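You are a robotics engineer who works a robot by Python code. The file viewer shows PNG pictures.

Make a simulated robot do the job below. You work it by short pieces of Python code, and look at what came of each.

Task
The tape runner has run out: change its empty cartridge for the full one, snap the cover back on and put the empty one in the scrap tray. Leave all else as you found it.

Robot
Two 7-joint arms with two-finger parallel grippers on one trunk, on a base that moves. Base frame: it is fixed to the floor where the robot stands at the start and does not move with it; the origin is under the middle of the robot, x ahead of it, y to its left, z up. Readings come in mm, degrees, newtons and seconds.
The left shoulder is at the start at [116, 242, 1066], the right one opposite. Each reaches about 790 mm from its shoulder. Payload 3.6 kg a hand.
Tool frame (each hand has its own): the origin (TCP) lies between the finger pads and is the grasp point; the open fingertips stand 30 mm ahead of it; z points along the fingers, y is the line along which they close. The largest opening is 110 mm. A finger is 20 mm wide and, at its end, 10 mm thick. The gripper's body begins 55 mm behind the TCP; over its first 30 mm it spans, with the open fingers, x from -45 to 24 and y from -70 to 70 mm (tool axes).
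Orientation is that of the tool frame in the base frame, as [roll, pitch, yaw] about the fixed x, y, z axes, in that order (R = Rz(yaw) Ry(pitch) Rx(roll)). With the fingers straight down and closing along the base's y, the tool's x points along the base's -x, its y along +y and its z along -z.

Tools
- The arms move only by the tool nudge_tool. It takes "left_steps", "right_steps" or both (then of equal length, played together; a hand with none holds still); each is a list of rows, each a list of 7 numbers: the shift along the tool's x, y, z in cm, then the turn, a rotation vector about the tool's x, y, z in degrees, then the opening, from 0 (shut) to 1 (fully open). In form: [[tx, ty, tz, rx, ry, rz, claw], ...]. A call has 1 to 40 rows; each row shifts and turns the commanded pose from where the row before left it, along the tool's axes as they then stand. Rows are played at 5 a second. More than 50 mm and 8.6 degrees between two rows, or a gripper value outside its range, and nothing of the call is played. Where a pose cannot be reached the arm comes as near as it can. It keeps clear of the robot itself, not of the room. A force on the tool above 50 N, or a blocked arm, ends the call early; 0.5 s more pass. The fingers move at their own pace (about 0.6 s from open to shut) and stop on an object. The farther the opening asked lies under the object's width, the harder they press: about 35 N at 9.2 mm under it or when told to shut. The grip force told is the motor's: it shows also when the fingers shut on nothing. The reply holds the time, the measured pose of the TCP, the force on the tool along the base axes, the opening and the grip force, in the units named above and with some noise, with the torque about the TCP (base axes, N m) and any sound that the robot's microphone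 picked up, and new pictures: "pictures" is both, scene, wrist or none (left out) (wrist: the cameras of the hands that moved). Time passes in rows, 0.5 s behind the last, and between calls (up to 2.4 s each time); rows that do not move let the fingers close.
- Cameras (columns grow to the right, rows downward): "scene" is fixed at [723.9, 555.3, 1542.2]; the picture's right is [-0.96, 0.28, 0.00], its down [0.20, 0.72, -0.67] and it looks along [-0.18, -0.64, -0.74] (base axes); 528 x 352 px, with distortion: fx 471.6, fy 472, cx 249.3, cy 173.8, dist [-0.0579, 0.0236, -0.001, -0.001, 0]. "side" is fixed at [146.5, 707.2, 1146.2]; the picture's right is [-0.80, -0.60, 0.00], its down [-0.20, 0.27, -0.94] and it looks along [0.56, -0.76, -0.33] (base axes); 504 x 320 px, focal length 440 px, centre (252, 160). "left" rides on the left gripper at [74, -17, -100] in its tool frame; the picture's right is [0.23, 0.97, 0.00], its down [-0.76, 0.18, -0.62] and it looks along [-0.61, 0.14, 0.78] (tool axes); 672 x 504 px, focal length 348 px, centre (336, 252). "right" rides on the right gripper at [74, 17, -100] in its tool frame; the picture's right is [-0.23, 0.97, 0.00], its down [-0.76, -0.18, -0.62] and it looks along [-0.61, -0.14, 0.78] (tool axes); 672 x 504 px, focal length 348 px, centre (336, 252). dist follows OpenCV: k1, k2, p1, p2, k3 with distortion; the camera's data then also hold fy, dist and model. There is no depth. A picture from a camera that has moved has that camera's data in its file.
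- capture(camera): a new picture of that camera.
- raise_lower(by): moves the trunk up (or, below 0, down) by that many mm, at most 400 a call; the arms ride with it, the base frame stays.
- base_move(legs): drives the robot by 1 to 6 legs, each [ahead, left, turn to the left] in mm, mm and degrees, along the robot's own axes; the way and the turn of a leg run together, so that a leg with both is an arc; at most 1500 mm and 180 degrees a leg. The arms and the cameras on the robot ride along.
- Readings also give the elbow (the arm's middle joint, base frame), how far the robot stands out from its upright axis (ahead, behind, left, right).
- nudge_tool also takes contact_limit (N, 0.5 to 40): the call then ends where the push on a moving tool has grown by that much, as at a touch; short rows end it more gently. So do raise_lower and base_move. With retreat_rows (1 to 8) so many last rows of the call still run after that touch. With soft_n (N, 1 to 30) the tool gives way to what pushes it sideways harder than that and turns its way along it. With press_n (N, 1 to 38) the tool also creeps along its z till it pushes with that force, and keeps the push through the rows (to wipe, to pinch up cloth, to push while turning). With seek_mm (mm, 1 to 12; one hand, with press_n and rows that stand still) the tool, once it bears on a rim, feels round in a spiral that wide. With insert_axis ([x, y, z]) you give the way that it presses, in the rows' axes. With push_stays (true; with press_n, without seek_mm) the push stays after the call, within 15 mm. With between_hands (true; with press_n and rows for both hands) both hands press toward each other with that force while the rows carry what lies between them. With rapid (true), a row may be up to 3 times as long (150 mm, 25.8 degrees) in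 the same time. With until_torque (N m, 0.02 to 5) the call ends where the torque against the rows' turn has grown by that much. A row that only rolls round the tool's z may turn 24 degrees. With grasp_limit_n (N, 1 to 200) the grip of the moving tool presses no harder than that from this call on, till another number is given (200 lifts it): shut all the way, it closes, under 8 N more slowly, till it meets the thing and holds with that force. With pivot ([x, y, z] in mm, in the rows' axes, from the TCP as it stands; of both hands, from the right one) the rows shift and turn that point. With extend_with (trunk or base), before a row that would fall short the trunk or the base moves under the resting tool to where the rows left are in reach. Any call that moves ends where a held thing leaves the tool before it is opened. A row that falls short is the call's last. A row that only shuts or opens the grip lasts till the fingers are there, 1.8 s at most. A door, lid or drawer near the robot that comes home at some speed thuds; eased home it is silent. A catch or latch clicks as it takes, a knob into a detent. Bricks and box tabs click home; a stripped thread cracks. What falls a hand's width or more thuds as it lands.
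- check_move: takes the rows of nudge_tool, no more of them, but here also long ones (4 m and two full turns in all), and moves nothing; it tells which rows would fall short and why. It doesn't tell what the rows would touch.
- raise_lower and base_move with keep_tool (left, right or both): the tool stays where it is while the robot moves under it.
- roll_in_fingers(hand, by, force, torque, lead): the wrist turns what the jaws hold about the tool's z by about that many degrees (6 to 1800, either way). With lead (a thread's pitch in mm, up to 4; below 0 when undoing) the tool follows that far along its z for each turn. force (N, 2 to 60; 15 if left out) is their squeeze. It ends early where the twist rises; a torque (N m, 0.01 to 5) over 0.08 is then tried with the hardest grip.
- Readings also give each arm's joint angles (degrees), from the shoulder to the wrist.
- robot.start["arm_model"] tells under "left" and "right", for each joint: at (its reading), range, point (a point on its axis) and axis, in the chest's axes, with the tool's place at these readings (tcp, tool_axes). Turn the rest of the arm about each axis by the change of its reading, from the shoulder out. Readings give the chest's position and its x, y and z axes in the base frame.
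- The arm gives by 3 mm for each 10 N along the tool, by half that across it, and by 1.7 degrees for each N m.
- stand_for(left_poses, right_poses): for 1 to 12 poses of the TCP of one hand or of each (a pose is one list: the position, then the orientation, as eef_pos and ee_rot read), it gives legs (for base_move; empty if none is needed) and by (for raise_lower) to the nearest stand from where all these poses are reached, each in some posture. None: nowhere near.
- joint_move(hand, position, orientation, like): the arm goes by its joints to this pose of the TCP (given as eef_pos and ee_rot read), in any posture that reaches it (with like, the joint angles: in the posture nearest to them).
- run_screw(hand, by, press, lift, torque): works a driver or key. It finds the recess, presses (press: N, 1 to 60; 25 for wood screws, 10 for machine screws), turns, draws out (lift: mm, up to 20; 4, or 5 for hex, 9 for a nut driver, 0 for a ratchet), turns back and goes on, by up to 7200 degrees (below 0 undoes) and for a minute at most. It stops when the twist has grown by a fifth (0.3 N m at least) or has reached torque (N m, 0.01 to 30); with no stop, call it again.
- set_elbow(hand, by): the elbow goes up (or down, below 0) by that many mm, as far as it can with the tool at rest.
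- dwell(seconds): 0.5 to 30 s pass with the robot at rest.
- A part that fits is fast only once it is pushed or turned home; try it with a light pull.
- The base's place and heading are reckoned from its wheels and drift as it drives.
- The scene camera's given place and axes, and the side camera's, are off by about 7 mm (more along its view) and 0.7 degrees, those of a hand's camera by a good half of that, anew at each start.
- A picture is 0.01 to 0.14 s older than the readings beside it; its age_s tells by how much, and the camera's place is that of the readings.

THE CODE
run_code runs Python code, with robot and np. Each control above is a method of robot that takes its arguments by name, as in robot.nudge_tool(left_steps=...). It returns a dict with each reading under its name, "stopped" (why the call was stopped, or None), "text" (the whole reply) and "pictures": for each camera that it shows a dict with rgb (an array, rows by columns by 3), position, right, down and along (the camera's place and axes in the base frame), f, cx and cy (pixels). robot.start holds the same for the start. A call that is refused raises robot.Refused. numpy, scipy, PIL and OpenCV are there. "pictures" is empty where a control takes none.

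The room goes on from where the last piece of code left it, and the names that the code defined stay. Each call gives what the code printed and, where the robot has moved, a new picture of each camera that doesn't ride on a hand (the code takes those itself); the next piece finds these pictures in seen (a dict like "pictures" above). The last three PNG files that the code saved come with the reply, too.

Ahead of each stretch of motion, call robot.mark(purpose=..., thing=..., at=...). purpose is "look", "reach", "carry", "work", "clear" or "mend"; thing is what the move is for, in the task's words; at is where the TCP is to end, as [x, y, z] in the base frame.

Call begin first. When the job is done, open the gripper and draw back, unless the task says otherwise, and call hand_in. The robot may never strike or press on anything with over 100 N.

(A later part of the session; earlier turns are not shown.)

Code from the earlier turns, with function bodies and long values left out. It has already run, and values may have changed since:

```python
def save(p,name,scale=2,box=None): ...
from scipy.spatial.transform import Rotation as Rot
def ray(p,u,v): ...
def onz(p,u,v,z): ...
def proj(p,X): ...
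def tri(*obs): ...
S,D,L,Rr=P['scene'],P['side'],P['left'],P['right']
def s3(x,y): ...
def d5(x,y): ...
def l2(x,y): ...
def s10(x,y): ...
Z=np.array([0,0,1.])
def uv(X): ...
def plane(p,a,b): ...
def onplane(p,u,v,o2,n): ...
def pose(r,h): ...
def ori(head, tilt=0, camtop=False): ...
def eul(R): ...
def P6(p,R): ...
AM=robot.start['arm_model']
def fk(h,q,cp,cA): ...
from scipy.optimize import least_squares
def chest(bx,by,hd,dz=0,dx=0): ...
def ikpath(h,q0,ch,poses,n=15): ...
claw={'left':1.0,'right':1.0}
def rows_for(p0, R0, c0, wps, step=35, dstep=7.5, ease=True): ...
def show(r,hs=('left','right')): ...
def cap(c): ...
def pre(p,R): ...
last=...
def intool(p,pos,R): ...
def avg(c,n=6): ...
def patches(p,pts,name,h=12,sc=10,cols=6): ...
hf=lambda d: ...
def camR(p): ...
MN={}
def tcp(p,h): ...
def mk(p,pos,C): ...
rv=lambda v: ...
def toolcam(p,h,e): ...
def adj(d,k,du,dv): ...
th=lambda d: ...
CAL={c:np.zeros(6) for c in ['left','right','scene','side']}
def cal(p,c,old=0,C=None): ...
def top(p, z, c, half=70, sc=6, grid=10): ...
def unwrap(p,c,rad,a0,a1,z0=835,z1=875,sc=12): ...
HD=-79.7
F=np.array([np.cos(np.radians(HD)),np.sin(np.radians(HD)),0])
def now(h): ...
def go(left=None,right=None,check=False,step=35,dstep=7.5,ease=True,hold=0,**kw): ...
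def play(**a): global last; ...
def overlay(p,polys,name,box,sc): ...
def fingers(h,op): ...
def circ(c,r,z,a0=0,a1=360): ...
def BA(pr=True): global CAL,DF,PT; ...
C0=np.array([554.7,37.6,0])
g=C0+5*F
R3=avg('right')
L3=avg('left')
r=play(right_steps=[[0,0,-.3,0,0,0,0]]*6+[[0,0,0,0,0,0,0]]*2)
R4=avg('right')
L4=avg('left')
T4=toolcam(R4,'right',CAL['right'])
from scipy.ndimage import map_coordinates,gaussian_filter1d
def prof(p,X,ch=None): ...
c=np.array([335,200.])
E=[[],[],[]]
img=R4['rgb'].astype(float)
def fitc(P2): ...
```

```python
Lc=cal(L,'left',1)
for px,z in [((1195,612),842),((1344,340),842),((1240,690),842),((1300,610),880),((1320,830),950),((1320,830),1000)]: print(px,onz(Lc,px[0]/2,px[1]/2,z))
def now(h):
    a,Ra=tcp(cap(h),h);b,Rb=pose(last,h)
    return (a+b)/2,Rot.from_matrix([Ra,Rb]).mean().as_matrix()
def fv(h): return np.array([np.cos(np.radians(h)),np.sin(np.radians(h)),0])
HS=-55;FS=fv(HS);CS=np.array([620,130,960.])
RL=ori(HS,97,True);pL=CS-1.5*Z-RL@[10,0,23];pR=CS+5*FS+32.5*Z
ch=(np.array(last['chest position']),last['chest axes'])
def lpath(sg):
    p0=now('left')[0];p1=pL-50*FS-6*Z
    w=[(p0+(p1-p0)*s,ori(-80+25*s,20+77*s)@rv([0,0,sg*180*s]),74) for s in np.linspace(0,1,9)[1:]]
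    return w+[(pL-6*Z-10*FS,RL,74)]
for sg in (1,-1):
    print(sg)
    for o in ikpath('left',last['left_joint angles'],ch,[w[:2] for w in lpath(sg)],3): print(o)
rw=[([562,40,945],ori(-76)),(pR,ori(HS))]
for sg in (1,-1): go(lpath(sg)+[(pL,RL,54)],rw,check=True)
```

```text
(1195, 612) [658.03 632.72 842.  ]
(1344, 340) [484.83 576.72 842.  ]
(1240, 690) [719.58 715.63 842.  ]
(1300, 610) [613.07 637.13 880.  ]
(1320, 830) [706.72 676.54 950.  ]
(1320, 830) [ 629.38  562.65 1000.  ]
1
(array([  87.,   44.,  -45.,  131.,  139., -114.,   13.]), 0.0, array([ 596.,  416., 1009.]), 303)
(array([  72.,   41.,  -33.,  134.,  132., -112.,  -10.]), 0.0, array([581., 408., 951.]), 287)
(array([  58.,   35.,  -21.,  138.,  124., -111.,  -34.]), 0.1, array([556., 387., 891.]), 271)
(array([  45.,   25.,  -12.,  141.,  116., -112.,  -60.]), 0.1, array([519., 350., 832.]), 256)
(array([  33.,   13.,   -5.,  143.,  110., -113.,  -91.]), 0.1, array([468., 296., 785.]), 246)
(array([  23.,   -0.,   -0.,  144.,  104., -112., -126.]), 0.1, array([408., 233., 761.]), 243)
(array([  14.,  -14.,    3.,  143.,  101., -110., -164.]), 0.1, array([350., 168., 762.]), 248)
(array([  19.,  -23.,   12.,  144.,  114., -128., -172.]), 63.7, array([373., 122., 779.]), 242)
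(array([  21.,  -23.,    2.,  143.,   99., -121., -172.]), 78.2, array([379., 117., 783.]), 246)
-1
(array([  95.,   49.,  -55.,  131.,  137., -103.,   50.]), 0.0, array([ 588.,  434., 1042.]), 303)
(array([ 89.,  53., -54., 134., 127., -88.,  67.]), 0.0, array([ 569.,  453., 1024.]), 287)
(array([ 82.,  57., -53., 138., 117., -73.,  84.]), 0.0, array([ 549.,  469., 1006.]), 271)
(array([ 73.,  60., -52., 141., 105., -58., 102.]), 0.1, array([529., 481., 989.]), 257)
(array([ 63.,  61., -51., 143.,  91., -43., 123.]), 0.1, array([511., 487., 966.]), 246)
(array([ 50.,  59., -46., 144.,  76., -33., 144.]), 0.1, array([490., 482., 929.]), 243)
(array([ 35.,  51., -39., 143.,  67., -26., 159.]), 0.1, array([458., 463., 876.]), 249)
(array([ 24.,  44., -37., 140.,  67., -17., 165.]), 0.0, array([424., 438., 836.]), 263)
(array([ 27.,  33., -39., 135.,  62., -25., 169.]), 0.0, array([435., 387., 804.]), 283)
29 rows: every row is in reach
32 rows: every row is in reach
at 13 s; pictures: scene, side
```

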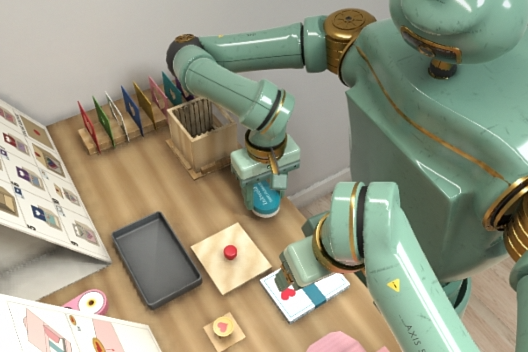

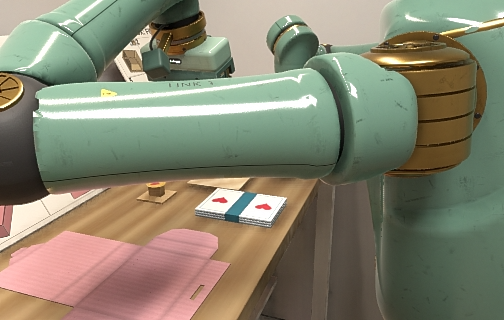

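```python
HS=-62;FS=fv(HS);CS=np.array([625,105,975.])
RL=ori(HS,97,True);pL=CS-1.5*Z-RL@[10,0,23];pR=CS+5*FS+32.5*Z
def ike(h,p,R,ez,q0):
    rg=np.array(AM[h]['range'])
    def f(x):
        a,b,pts=fk(h,x,*ch);return np.r_[a-p,300*Rot.from_matrix(b@R.T).as_rotvec(),pts[3][2]-ez]
    so=least_squares(f,np.clip(q0,rg[:,0]+1,rg[:,1]-1),bounds=(rg[:,0],rg[:,1]));return so.x,np.linalg.norm(so.fun)
pA=pL-45*FS-6*Z
sols={}
for ez in [990,1040]:
  for i,w in enumerate([(90,-40,150),(-90,40,0),(90,-40,-150),(-90,40,-100),(0,40,0),(0,-40,0)]):
    q,e=ike('left',pA,RL,ez,np.r_[75,55,-55,135,w])
    if e<1:
        q2,e2=ike('left',pL,RL,ez,q);print(ez,i,q,q2,round(e2,1));sols[ez,i]=q
q0=np.array(last['left_joint angles'])
for k in list(sols)[:2]:
    print(k)
    for s in np.linspace(0,1,7):
        p,R,pts=fk('left',q0+(sols[k]-q0)*s,*ch);print(' tcp',p,'z',R[:,2],'cam',p+R@MN['left'][0],'elbow',pts[3],'wrist',pts[5])
```

```text
990 0 [ 85.43  53.5  -99.46 134.96  95.72  23.69 135.56] [  88.62   43.88 -100.22  130.81  109.32   27.05  123.24] 0.0
990 1 [ 85.43  53.5  -99.43 134.96 -72.26 -23.67 -32.49] [  88.62   43.88 -100.19  130.81  -56.93  -27.03  -43.07] 0.0
990 3 [ 85.43  53.5  -99.43 134.96 -72.26 -23.67 -32.49] [  88.62   43.88 -100.19  130.81  -56.93  -27.03  -43.07] 0.0
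990 4 [ 85.43  53.5  -99.43 134.96 -72.26 -23.67 -32.49] [  88.62   43.88 -100.19  130.81  -56.93  -27.03  -43.07] 0.0
990 5 [ 85.43  53.5  -99.43 134.96 -72.26 -23.67 -32.49] [  88.62   43.88 -100.19  130.81  -56.93  -27.03  -43.07] 0.0
1040 0 [ 102.33   49.88 -118.41  134.95   91.32   37.19  137.22] [ 102.47   40.56 -115.47  130.81  101.73   39.35  129.74] 0.0
1040 1 [ 102.33   49.88 -118.38  134.96  -69.55  -37.17  -23.7 ] [ 102.46   40.56 -115.44  130.81  -57.96  -39.33  -30.01] 0.0
1040 3 [ 102.33   49.88 -118.38  134.96  -69.55  -37.17  -23.7 ] [ 102.46   40.56 -115.44  130.81  -57.96  -39.33  -30.01] 0.0
1040 4 [ 102.33   49.88 -118.38  134.96  -69.55  -37.17  -23.7 ] [ 102.46   40.56 -115.44  130.81  -57.96  -39.33  -30.01] 0.0
1040 5 [ 102.33   49.88 -118.38  134.96  -69.55  -37.17  -23.7 ] [ 102.46   40.56 -115.44  130.81  -57.96  -39.33  -30.01] 0.0
(990, 0)
 tcp [ 558.36  267.65 1011.49] z [ 0.06 -0.33 -0.94] cam [ 523.12  366.64 1080.29] elbow [ 454.52  573.48 1061.45] wrist [ 546.67  331.22 1190.25]
 tcp [549.61 224.27 985.9 ] z [-0.03 -0.54 -0.84] cam [ 491.74  317.09 1047.63] elbow [ 449.13  577.22 1048.34] wrist [ 556.1   326.63 1145.94]
 tcp [550.87 185.99 970.23] z [-0.04 -0.73 -0.69] cam [ 479.52  265.68 1036.06] elbow [ 442.63  580.97 1035.52] wrist [ 559.04  324.11 1100.57]
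 tcp [559.71 158.06 961.72] z [ 0.02 -0.87 -0.49] cam [ 488.19  228.16 1037.53] elbow [ 435.02  584.72 1023.12] wrist [ 555.28  323.45 1055.29]
 tcp [572.34 144.09 957.93] z [ 0.14 -0.95 -0.28] cam [ 511.35  215.48 1041.34] elbow [ 426.3   588.46 1011.31] wrist [ 544.85  324.44 1011.28]
 tcp [584.81 145.92 956.49] z [ 0.3  -0.95 -0.07] cam [ 538.27  230.49 1036.85] elbow [ 416.52  592.17 1000.22] wrist [527.97 326.82 969.68]
 tcp [593.73 163.81 954.77] z [ 0.47 -0.88  0.12] cam [ 558.17  267.53 1016.04] elbow [405.74 595.82 990.  ] wrist [505.11 330.36 931.57]
(990, 1)
 tcp [ 558.36  267.65 1011.49] z [ 0.06 -0.33 -0.94] cam [ 523.12  366.64 1080.29] elbow [ 454.52  573.48 1061.45] wrist [ 546.67  331.22 1190.25]
 tcp [640.75 273.23 984.38] z [ 0.45 -0.28 -0.85] cam [ 572.34  365.19 1035.74] elbow [ 449.13  577.22 1048.34] wrist [ 556.06  326.62 1145.96]
 tcp [703.95 282.11 985.05] z [ 0.76 -0.22 -0.61] cam [ 621.03  372.3  1012.7 ] elbow [ 442.63  580.97 1035.52] wrist [ 558.97  324.09 1100.59]
 tcp [ 731.91  275.69 1004.09] z [ 0.93 -0.25 -0.27] cam [ 653.89  373.54 1014.72] elbow [ 435.02  584.72 1023.12] wrist [ 555.2   323.42 1055.31]
 tcp [ 717.58  245.62 1018.72] z [ 0.91 -0.41  0.04] cam [ 657.    355.02 1030.41] elbow [ 426.3   588.46 1011.31] wrist [ 544.77  324.41 1011.28]
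 tcp [ 666.03  201.23 1005.54] z [ 0.73 -0.66  0.19] cam [ 623.53  314.98 1037.63] elbow [ 416.52  592.16 1000.22] wrist [527.92 326.8  969.67]
 tcp [593.73 163.81 954.77] z [ 0.47 -0.88  0.12] cam [ 558.17  267.53 1016.04] elbow [405.74 595.82 990.  ] wrist [505.09 330.35 931.56]
at 13 s; pictures: none, as the robot has not moved
```

```python
from scipy.spatial import cKDTree
def boxpts(lo,hi,s=5):
    return np.stack(np.meshgrid(*[np.linspace(a,b,max(2,int(abs(b-a)/s)+1)) for a,b in zip(lo,hi)]),-1).reshape(-1,3)
def handpts(h,op):
    c,Rc=MN[h]
    P=[boxpts((-10,s*op/2,8),(10,s*(op/2+10),30),2.5) for s in(-1,1)]+[boxpts((-10,s*op/2,-55),(10,s*(op/2+15),8)) for s in(-1,1)]
    P+=[boxpts((-24,-54,-105),(24,54,-55)),boxpts((-45,-22,-110),(-24,22,-70)),c+boxpts((-15,-15,-28),(15,15,0))@Rc.T]
    P+=[np.array([(45*np.cos(a),45*np.sin(a),z) for a in np.linspace(0,6.28,40) for z in range(-200,-100,8)])]
    return np.concatenate(P)
def place(P,p,R): return P@R.T+p
CS=np.array([632,92,975.]);pL=CS-1.5*Z-RL@[10,0,23];pR=CS+5*FS+32.5*Z
runner=np.concatenate([np.array([(5+x+rr*np.cos(a),rr*np.sin(a),z) for a in np.linspace(0,6.28,40) for z in (20,31,42)]) for x,rr in((0,27),(-40,20),(-70,10))])
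tr=cKDTree(place(np.r_[handpts('right',53),runner],pR,ori(HS)))
for back in (60,75,90):
    pA=pL-back*FS-6*Z;qA,e=ike('left',pA,RL,1015,np.array([95,51,-111,135,93,32,137.]))
    print(back,qA,e,[round(tr.query(place(handpts('left',79),*fk('left',q0+(qA-q0)*s,*ch)[:2]))[0].min()) for s in np.linspace(0,1,16)])
```

```text
60 [  94.22   52.19 -109.26  134.96   93.13   30.34  136.82] 2.7577141867883546e-13 [73, 70, 63, 59, 62, 57, 49, 32, 17, 6, 1, 1, 1, 10, 23, 39]
75 [  93.31   55.71 -108.79  136.24   88.61   28.88  141.16] 2.5305742768002814e-13 [73, 71, 65, 63, 65, 60, 47, 31, 17, 7, 5, 7, 14, 23, 37, 51]
90 [  92.11   59.31 -107.99  137.37   83.15   27.43  146.45] 4.447656912488235e-13 [73, 72, 67, 67, 68, 62, 45, 30, 20, 16, 16, 19, 28, 38, 51, 64]
at 13 s; pictures: none, as the robot has not moved
```

```python
pA=pL-55*FS-6*Z;qA,e=ike('left',pA,RL,1015,np.array([95,51,-111,135,93,32,137.]))
pW=pR+60*FS
tr=cKDTree(place(np.r_[handpts('right',53),runner],pW,ori(HS)))
cl=[round(tr.query(place(handpts('left',79),*fk('left',q0+(qA-q0)*s,*ch)[:2]))[0].min()) for s in np.linspace(0,1,16)];print(cl)
fl=lambda p:[float(x) for x in p]
if min(cl)>=20:
    robot.mark(purpose='carry',thing='tape runner',at=fl(pW))
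    r=go(right=[([568,32,945],ori(-76)),(pW,ori(HS))],step=28)
    if r['stopped'] is None:
        robot.mark(purpose='reach',thing='tape runner body',at=fl(pL))
        r=robot.joint_move(hand='left',position=fl(pA),orientation=eul(RL),like=fl(qA));last={**last,**r};show(r)
        R5=avg('right');L5=avg('left');save(R5,'a.png',2);save(L5,'b.png',2)
```

```text
[130, 125, 117, 110, 108, 102, 95, 82, 67, 57, 51, 51, 55, 63, 74, 87]
t 14.5 stopped: None
right eef_pos=[663.1, 35.6, 1008.8] ee_rot=[180.0, 0.3, 117.8] force=[-0.3, 0.3, -0.1] ft_torque=[-0.02, 0.01, -0.01] opening=52.9 finger_force=27.5 joint angles=[115.2, 32.8, -76.2, 109.8, -124.5, 132.6, -76.8] elbow=[631.2, -243.2, 1119.4]
{"right joints allow a turn about the tool's z of": [270.0, -100.0]}
 cam-derived left [ 559.08  266.82 1011.46] [179.94  19.9   99.89] reading minus that [-0.58  1.08 -1.06]
 cam-derived right [ 663.19   36.04 1008.79] [-179.98    0.21  117.85] reading minus that [-0.09 -0.44  0.01]
t 17.9 stopped: None
left eef_pos=[596.3, 159.6, 954.3] ee_rot=[1.6, -83.0, 116.3] force=[-0.3, -0.2, -0.4] ft_torque=[0.03, 0.02, 0.01] opening=78.9 finger_force=0.1 joint angles=[91.8, 51.8, -106.2, 134.7, 95.5, 28.3, 135.4] elbow=[419.6, 588.7, 1007.4]
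right eef_pos=[662.6, 35.7, 1008.5] ee_rot=[179.9, 0.3, 117.8] force=[-0.5, -0.6, -0.7] ft_torque=[-0.02, 0.04, 0.01] opening=52.9 finger_force=27.3 joint angles=[115.2, 32.8, -76.2, 110.0, -124.5, 132.6, -76.7] elbow=[631.2, -243.2, 1119.4]
frame diff 17.64771412037037
frame diff 9.34490839159738
at 18 s; pictures: scene, side, a.png, b.png
```

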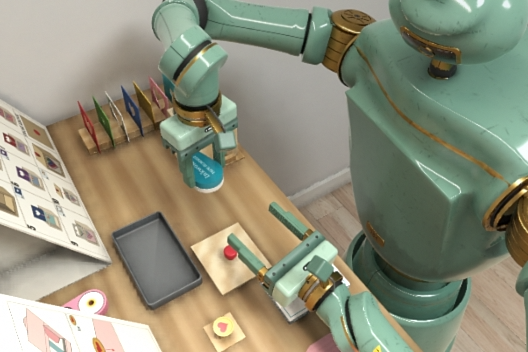

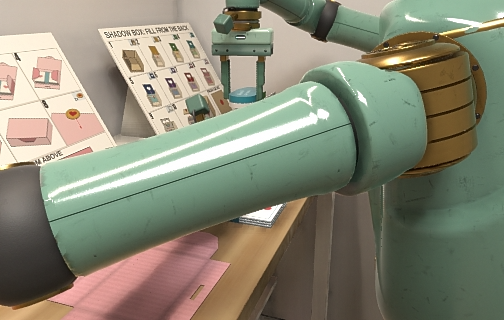

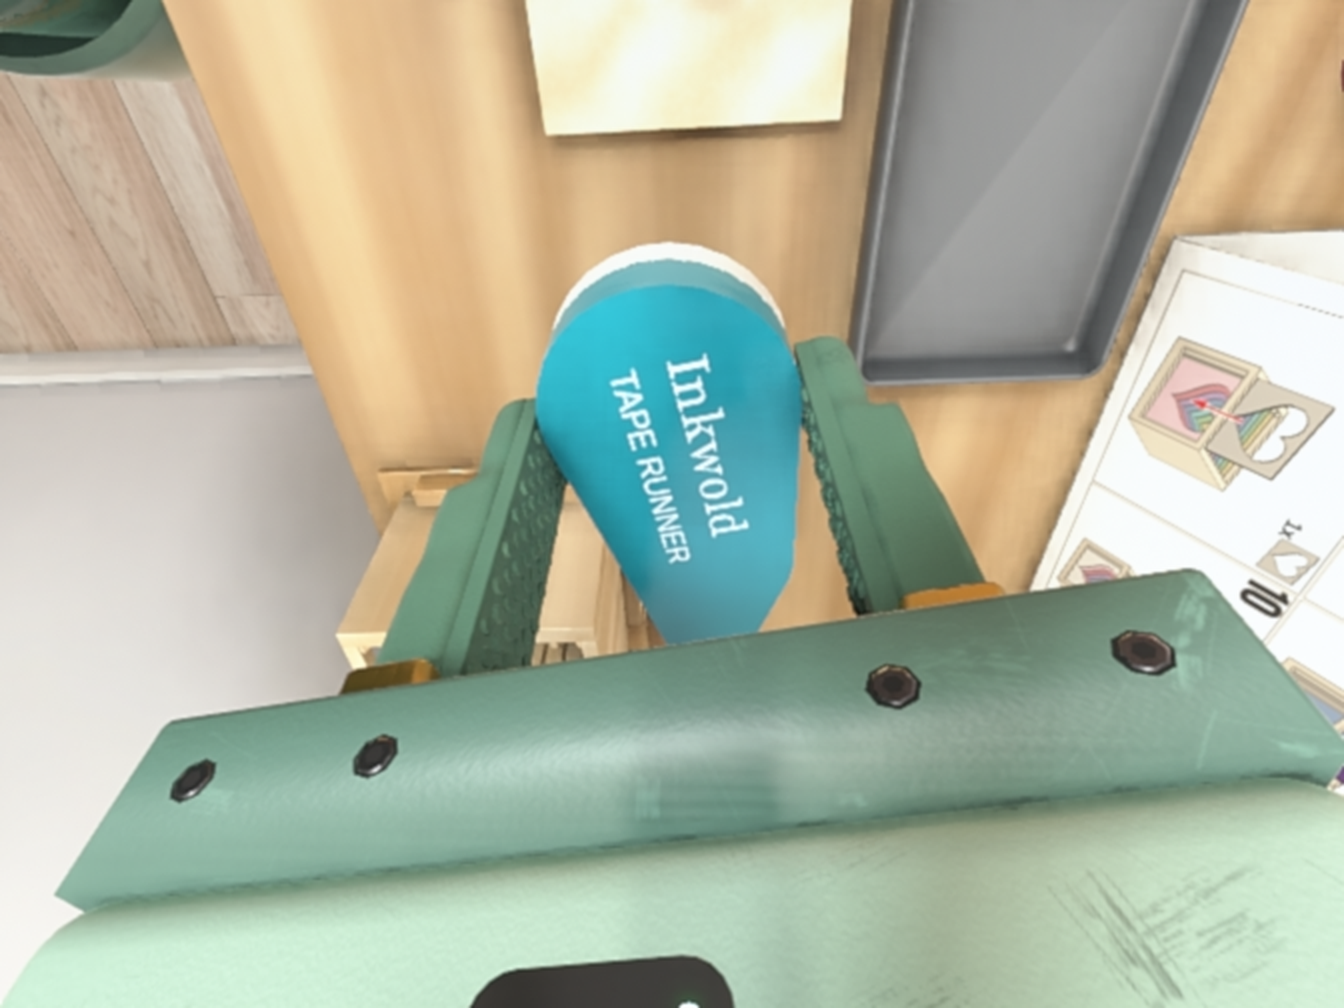

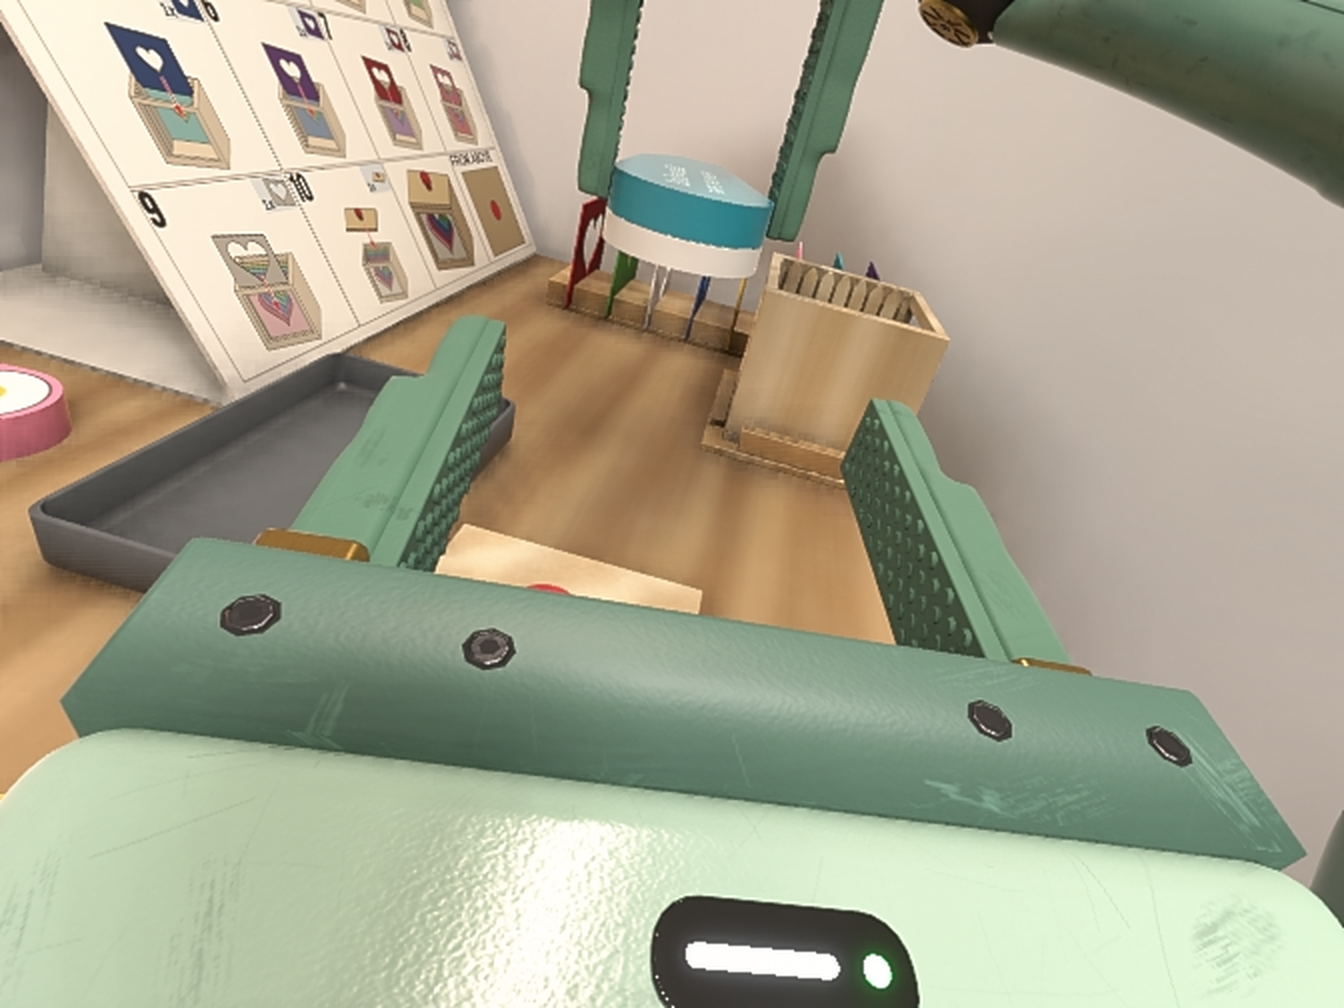

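```python
tR,RR_=now('right');cR=tR+RR_@[5,0,32.5]
overlay(cal(L5,'left'),fingers('right',53)+[circ(cR,26.7,cR[2]+dz) for dz in (12.3,0,-9.7)],'a.png',(280,60,420,150),10)
go([(pL,RL,54)],[(pR,ori(HS))],check=True,step=15)
```

```text
6 rows: every row is in reach
at 18 s; pictures: scene, side, a.png
```

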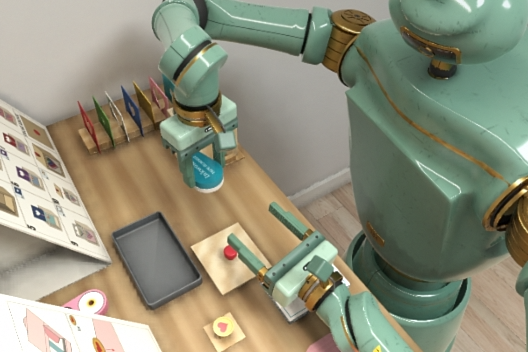

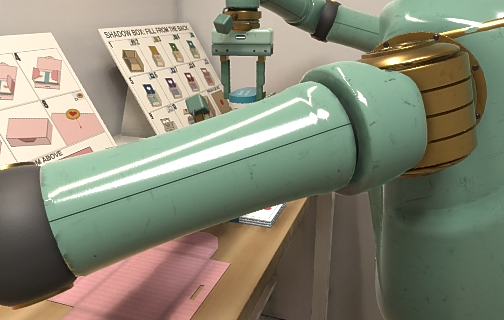

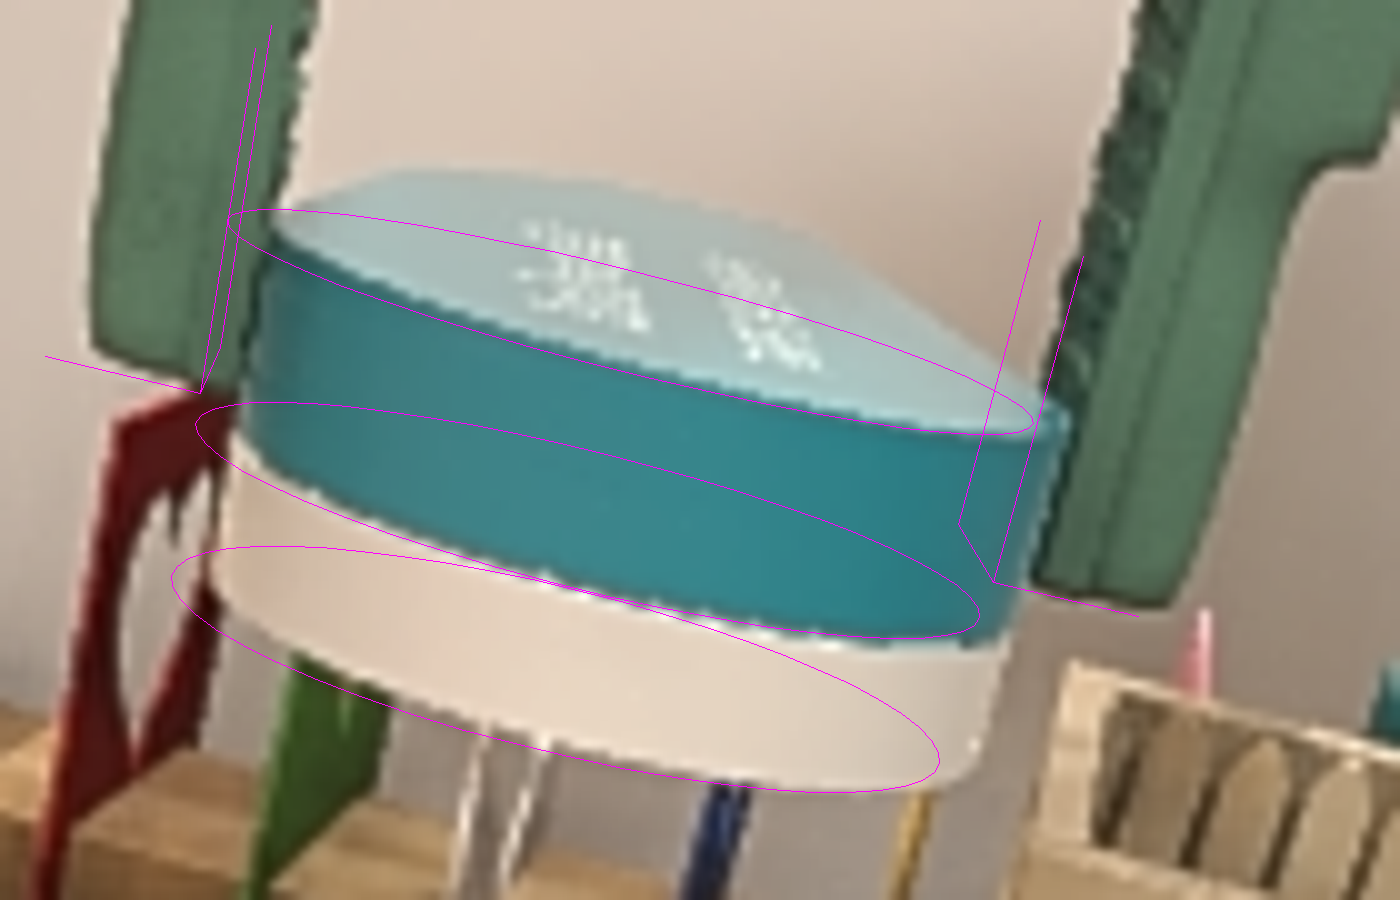

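```python
LS=np.cross(Z,FS)
r=go([(pL-1.0*Z-1.2*LS,RL,66)],[(pR,ori(HS))],step=12)
R6=avg('right');L6=avg('left');save(R6,'a.png',2)
tR,RR_=now('right');cR=tR+RR_@[5,0,32.5]
overlay(cal(L6,'left'),fingers('right',53)+[circ(cR,26.7,cR[2]+dz) for dz in (12.3,0,-9.7)],'b.png',(220,80,460,250),6)
```

```text
t 19.5 stopped: None
left eef_pos=[622.1, 111.8, 960.3] ee_rot=[-0.9, -82.8, 118.9] force=[0.5, -0.4, -0.5] ft_torque=[0.01, 0.0, 0.0] opening=65.8 finger_force=0.1 joint angles=[94.0, 40.2, -105.6, 129.3, 108.3, 32.5, 123.9] elbow=[471.6, 552.3, 1003.4]
right eef_pos=[633.5, 87.8, 1007.4] ee_rot=[179.7, -0.1, 118.2] force=[-0.4, -0.5, -0.4] ft_torque=[0.02, 0.01, -0.04] opening=52.9 finger_force=27.1 joint angles=[114.3, 23.6, -74.9, 109.0, -124.6, 131.8, -68.4] elbow=[646.2, -192.5, 1120.3]
{"left joints allow a turn about the tool's z of": [300.0, -100.0], "right joints allow a turn about the tool's z of": [260.0, -110.0]}
 cam-derived left [622.03 111.23 960.09] [ -1.54 -82.84 119.59] reading minus that [0.07 0.57 0.21]
 cam-derived right [ 634.56   87.76 1007.  ] [179.67  -0.04 118.26] reading minus that [-1.06  0.04  0.4 ]
frame diff 2.873446948223734
frame diff 5.79158596308894
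at 20 s; pictures: scene, side, a.png, b.png
```

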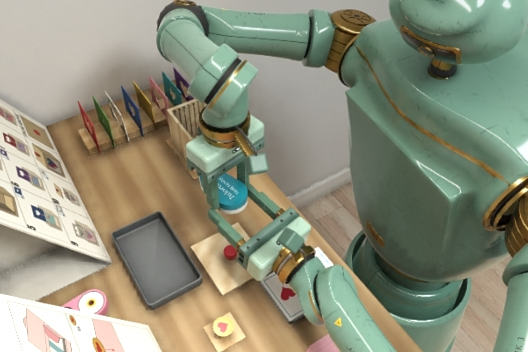

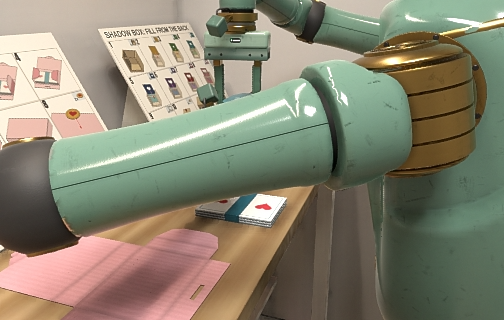

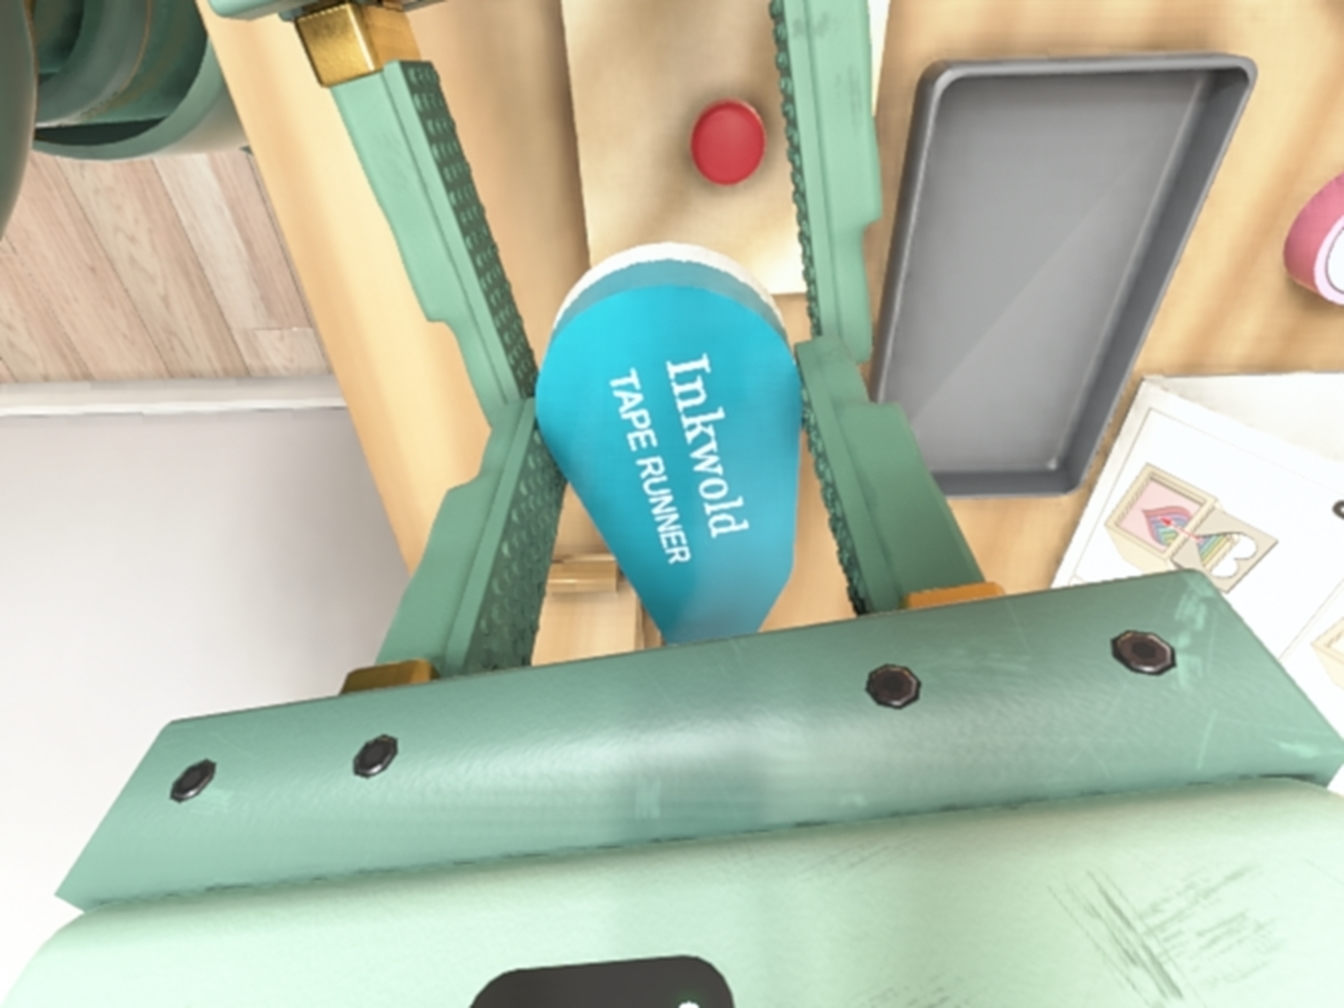

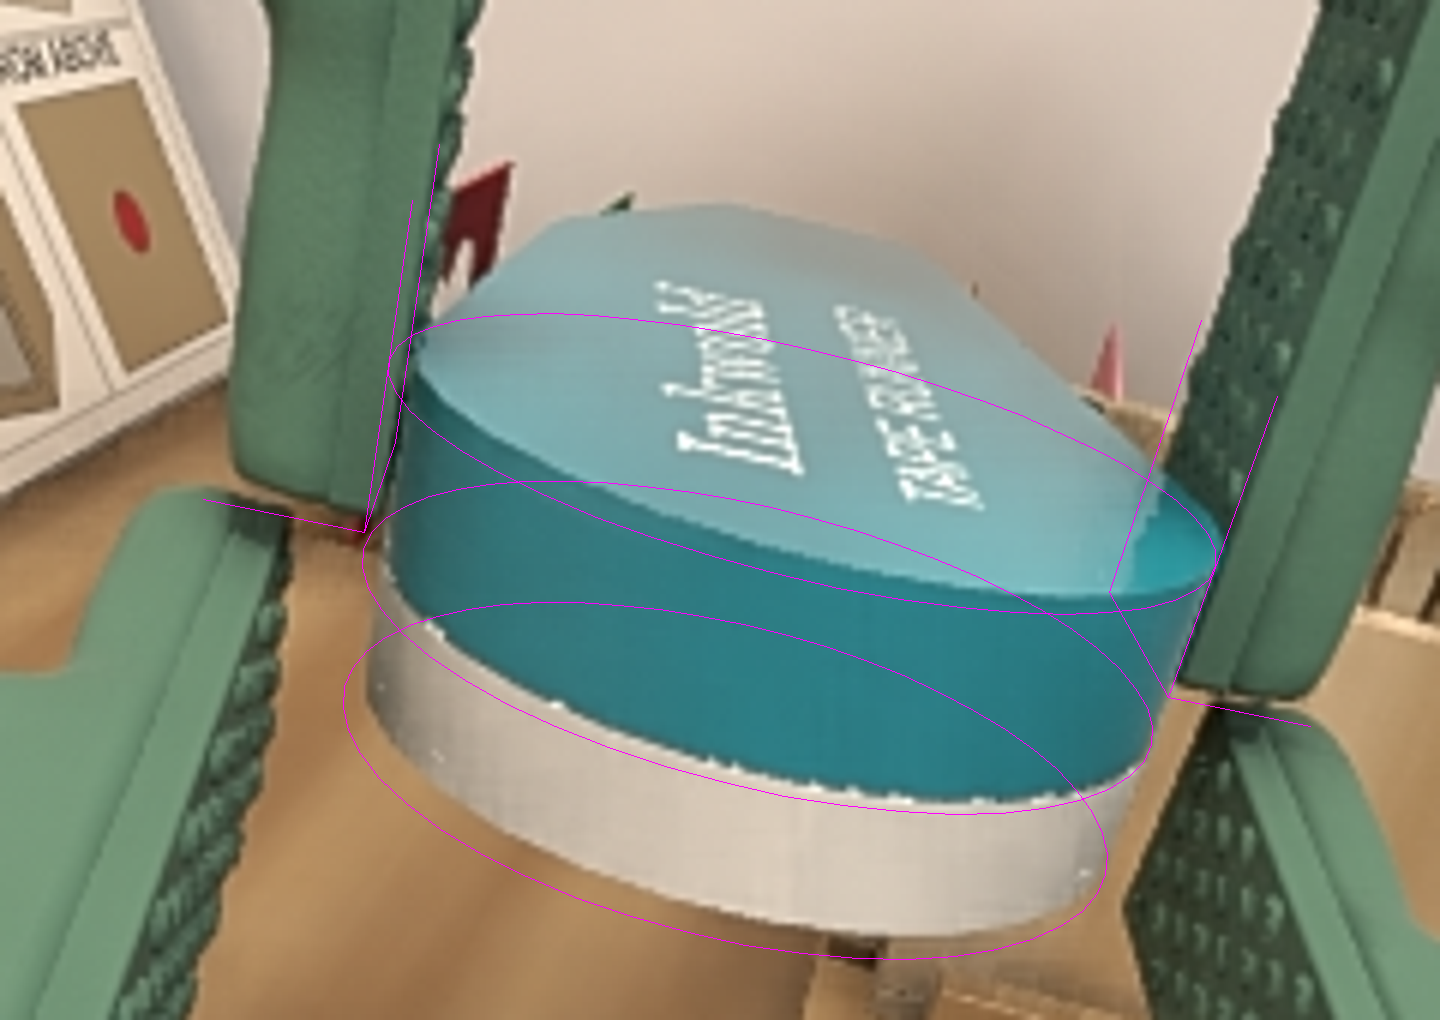

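```python
TL=toolcam(L6,'left',CAL['left']);TR=toolcam(R6,'right',CAL['right'])
tL,RL_=now('left');tR,RR_=now('right')
Rrel=RR_.T@RL_;trel0=RR_.T@(tL-tR)
save(L6,'a.png',3,(150,0,550,330));save(R6,'b.png',5,(190,70,460,240))
def b6(x,y): return (220+x/6,80+y/6)
obsL=[((9.5,26.5,30),b6(378,514)),((9.5,-26.5,30),b6(1177,682))]
print(trel0,[onz(TR,*px,z) for px in [(434,181),(440,109),(214,160)] for z in (35,38)])
```

```text
[26.57 -0.19 46.93] [array([-0.83, 42.12, 35.  ]), array([-2.56, 42.69, 38.  ]), array([28.8 , 45.83, 35.  ]), array([27.73, 46.48, 38.  ]), array([ 29.13, -45.21,  35.  ]), array([ 28.06, -46.6 ,  38.  ])]
at 20 s; pictures: a.png, b.png
```

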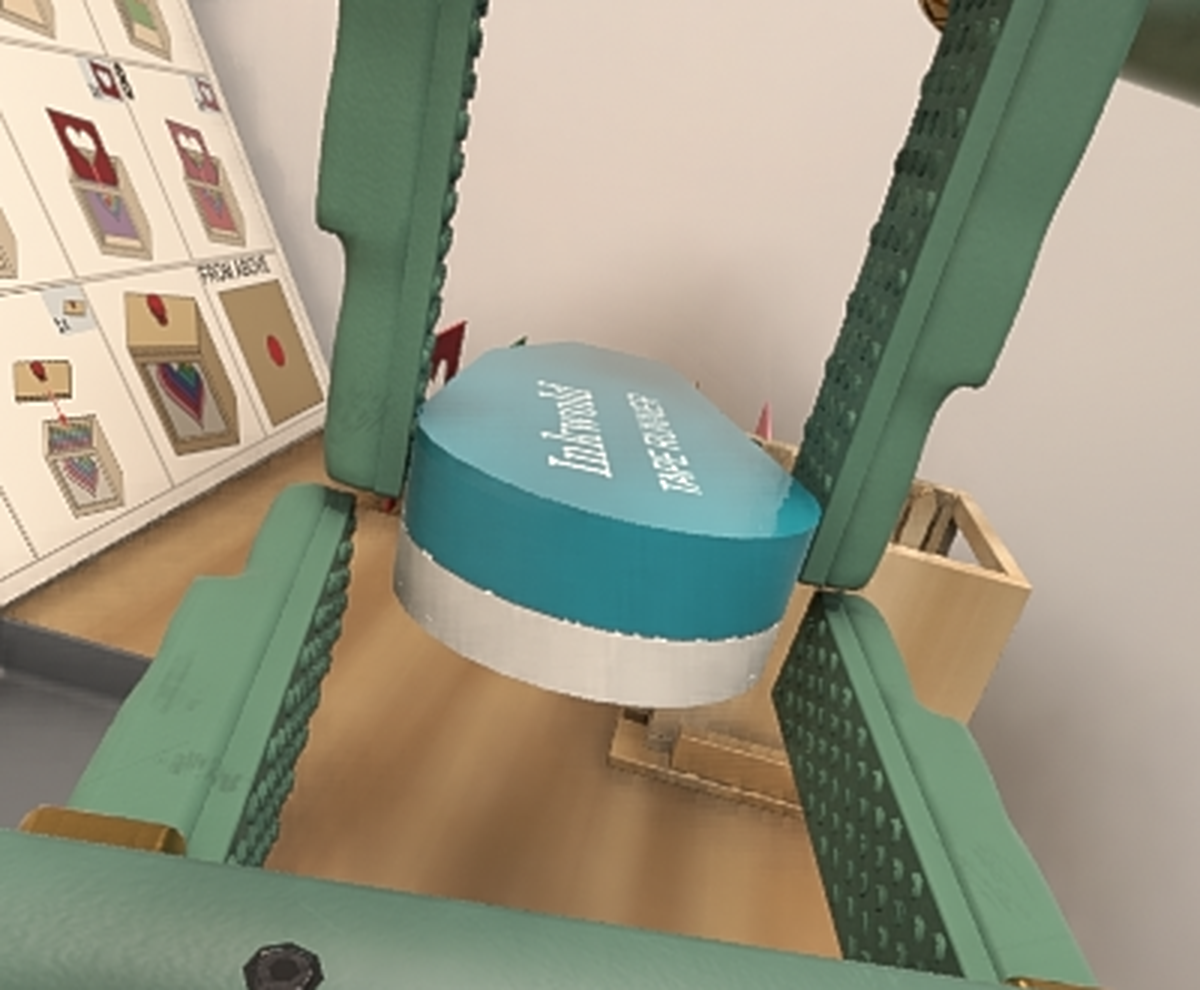

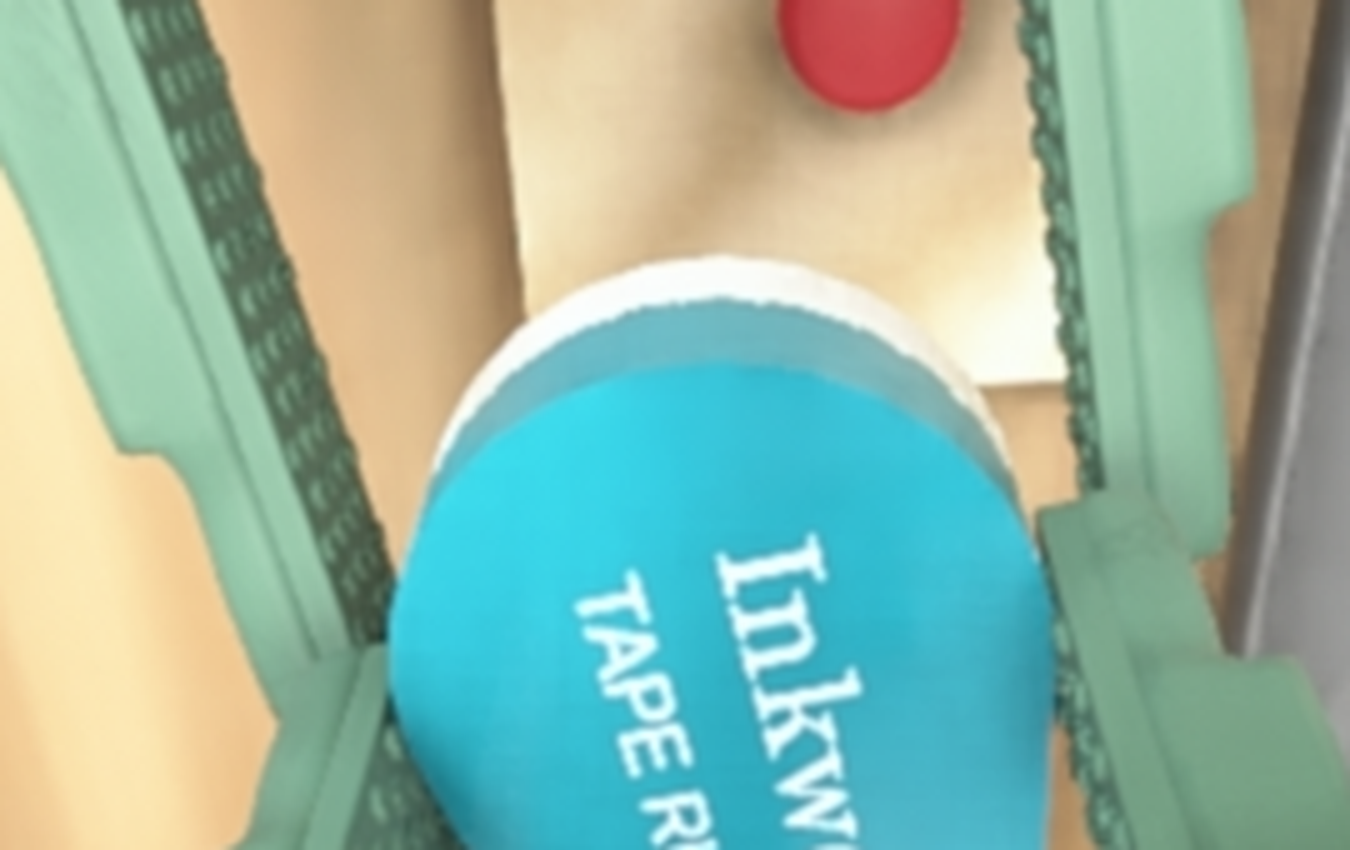

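```python
def rel(h,d,c=None,n=1):
    R=now(h)[1];return [fl(np.r_[R.T@np.array(d,float)/10/n,0,0,0,claw[h] if c is None else c])]*n
r=play(left_steps=rel('left',1.2*Z,60/110)+[[0,0,0,0,0,0,0]])
print(r['right_force'],r.get('right_mean force'))
R7=avg('right');L7=avg('left');JOIN=dict(last);JP={h:now(h) for h in claw}
save(L7,'a.png',6,(220,80,460,250))
if r['stopped'] is None and 49<r['left_opening']<56:
    robot.mark(purpose='work',thing='tape runner cover',at=fl(pR+25*Z))
    r=play(right_steps=[[0,0,-.25,0,0,0,0]]*10,contact_limit=25)
    R8=avg('right');L8=avg('left');save(R8,'b.png',2);save(L8,'c.png',4,(190,20,490,270))
```

```text
t 21.1 stopped: None
left eef_pos=[620.0, 111.6, 961.8] ee_rot=[-0.2, -83.1, 118.2] force=[0.7, -1.8, -0.2] ft_torque=[0.11, 0.0, -0.03] opening=53.0 finger_force=35.3 joint angles=[94.5, 40.2, -105.7, 129.5, 109.1, 32.3, 123.6] elbow=[469.8, 553.1, 1008.9]
{"left joints allow a turn about the tool's z of": [300.0, -100.0]}
 cam-derived left [620.45 111.16 962.04] [ -0.22 -83.09 118.26] reading minus that [-0.45  0.44 -0.24]
 cam-derived right [ 634.03   87.81 1007.03] [179.71  -0.2  118.31] reading minus that [-0.43 -0.11 -0.33]
[-0.2, 1.1, 3.4] None
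frame diff 9.989516408415218
frame diff 2.753087403943059
t 23.5 stopped: None
right eef_pos=[633.0, 85.0, 1033.2] ee_rot=[179.7, -0.1, 118.2] force=[-0.5, 0.1, -0.3] ft_torque=[0.02, 0.0, 0.03] opening=52.9 finger_force=27.1 joint angles=[117.9, 23.3, -74.5, 106.9, -122.5, 133.7, -70.3] elbow=[642.3, -188.2, 1136.8]
{"right joints allow a turn about the tool's z of": [260.0, -110.0], 'heard': 'pop'}
 cam-derived left [620.8  112.02 962.53] [ -0.01 -82.99 118.  ] reading minus that [-0.4   0.18 -0.23]
 cam-derived right [ 633.95   86.34 1033.17] [179.66  -0.11 118.31] reading minus that [-0.95 -1.34  0.03]
frame diff 7.981236418178383
frame diff 14.445213096812799
at 23 s; pictures: scene, side, a.png, b.png, c.png
```

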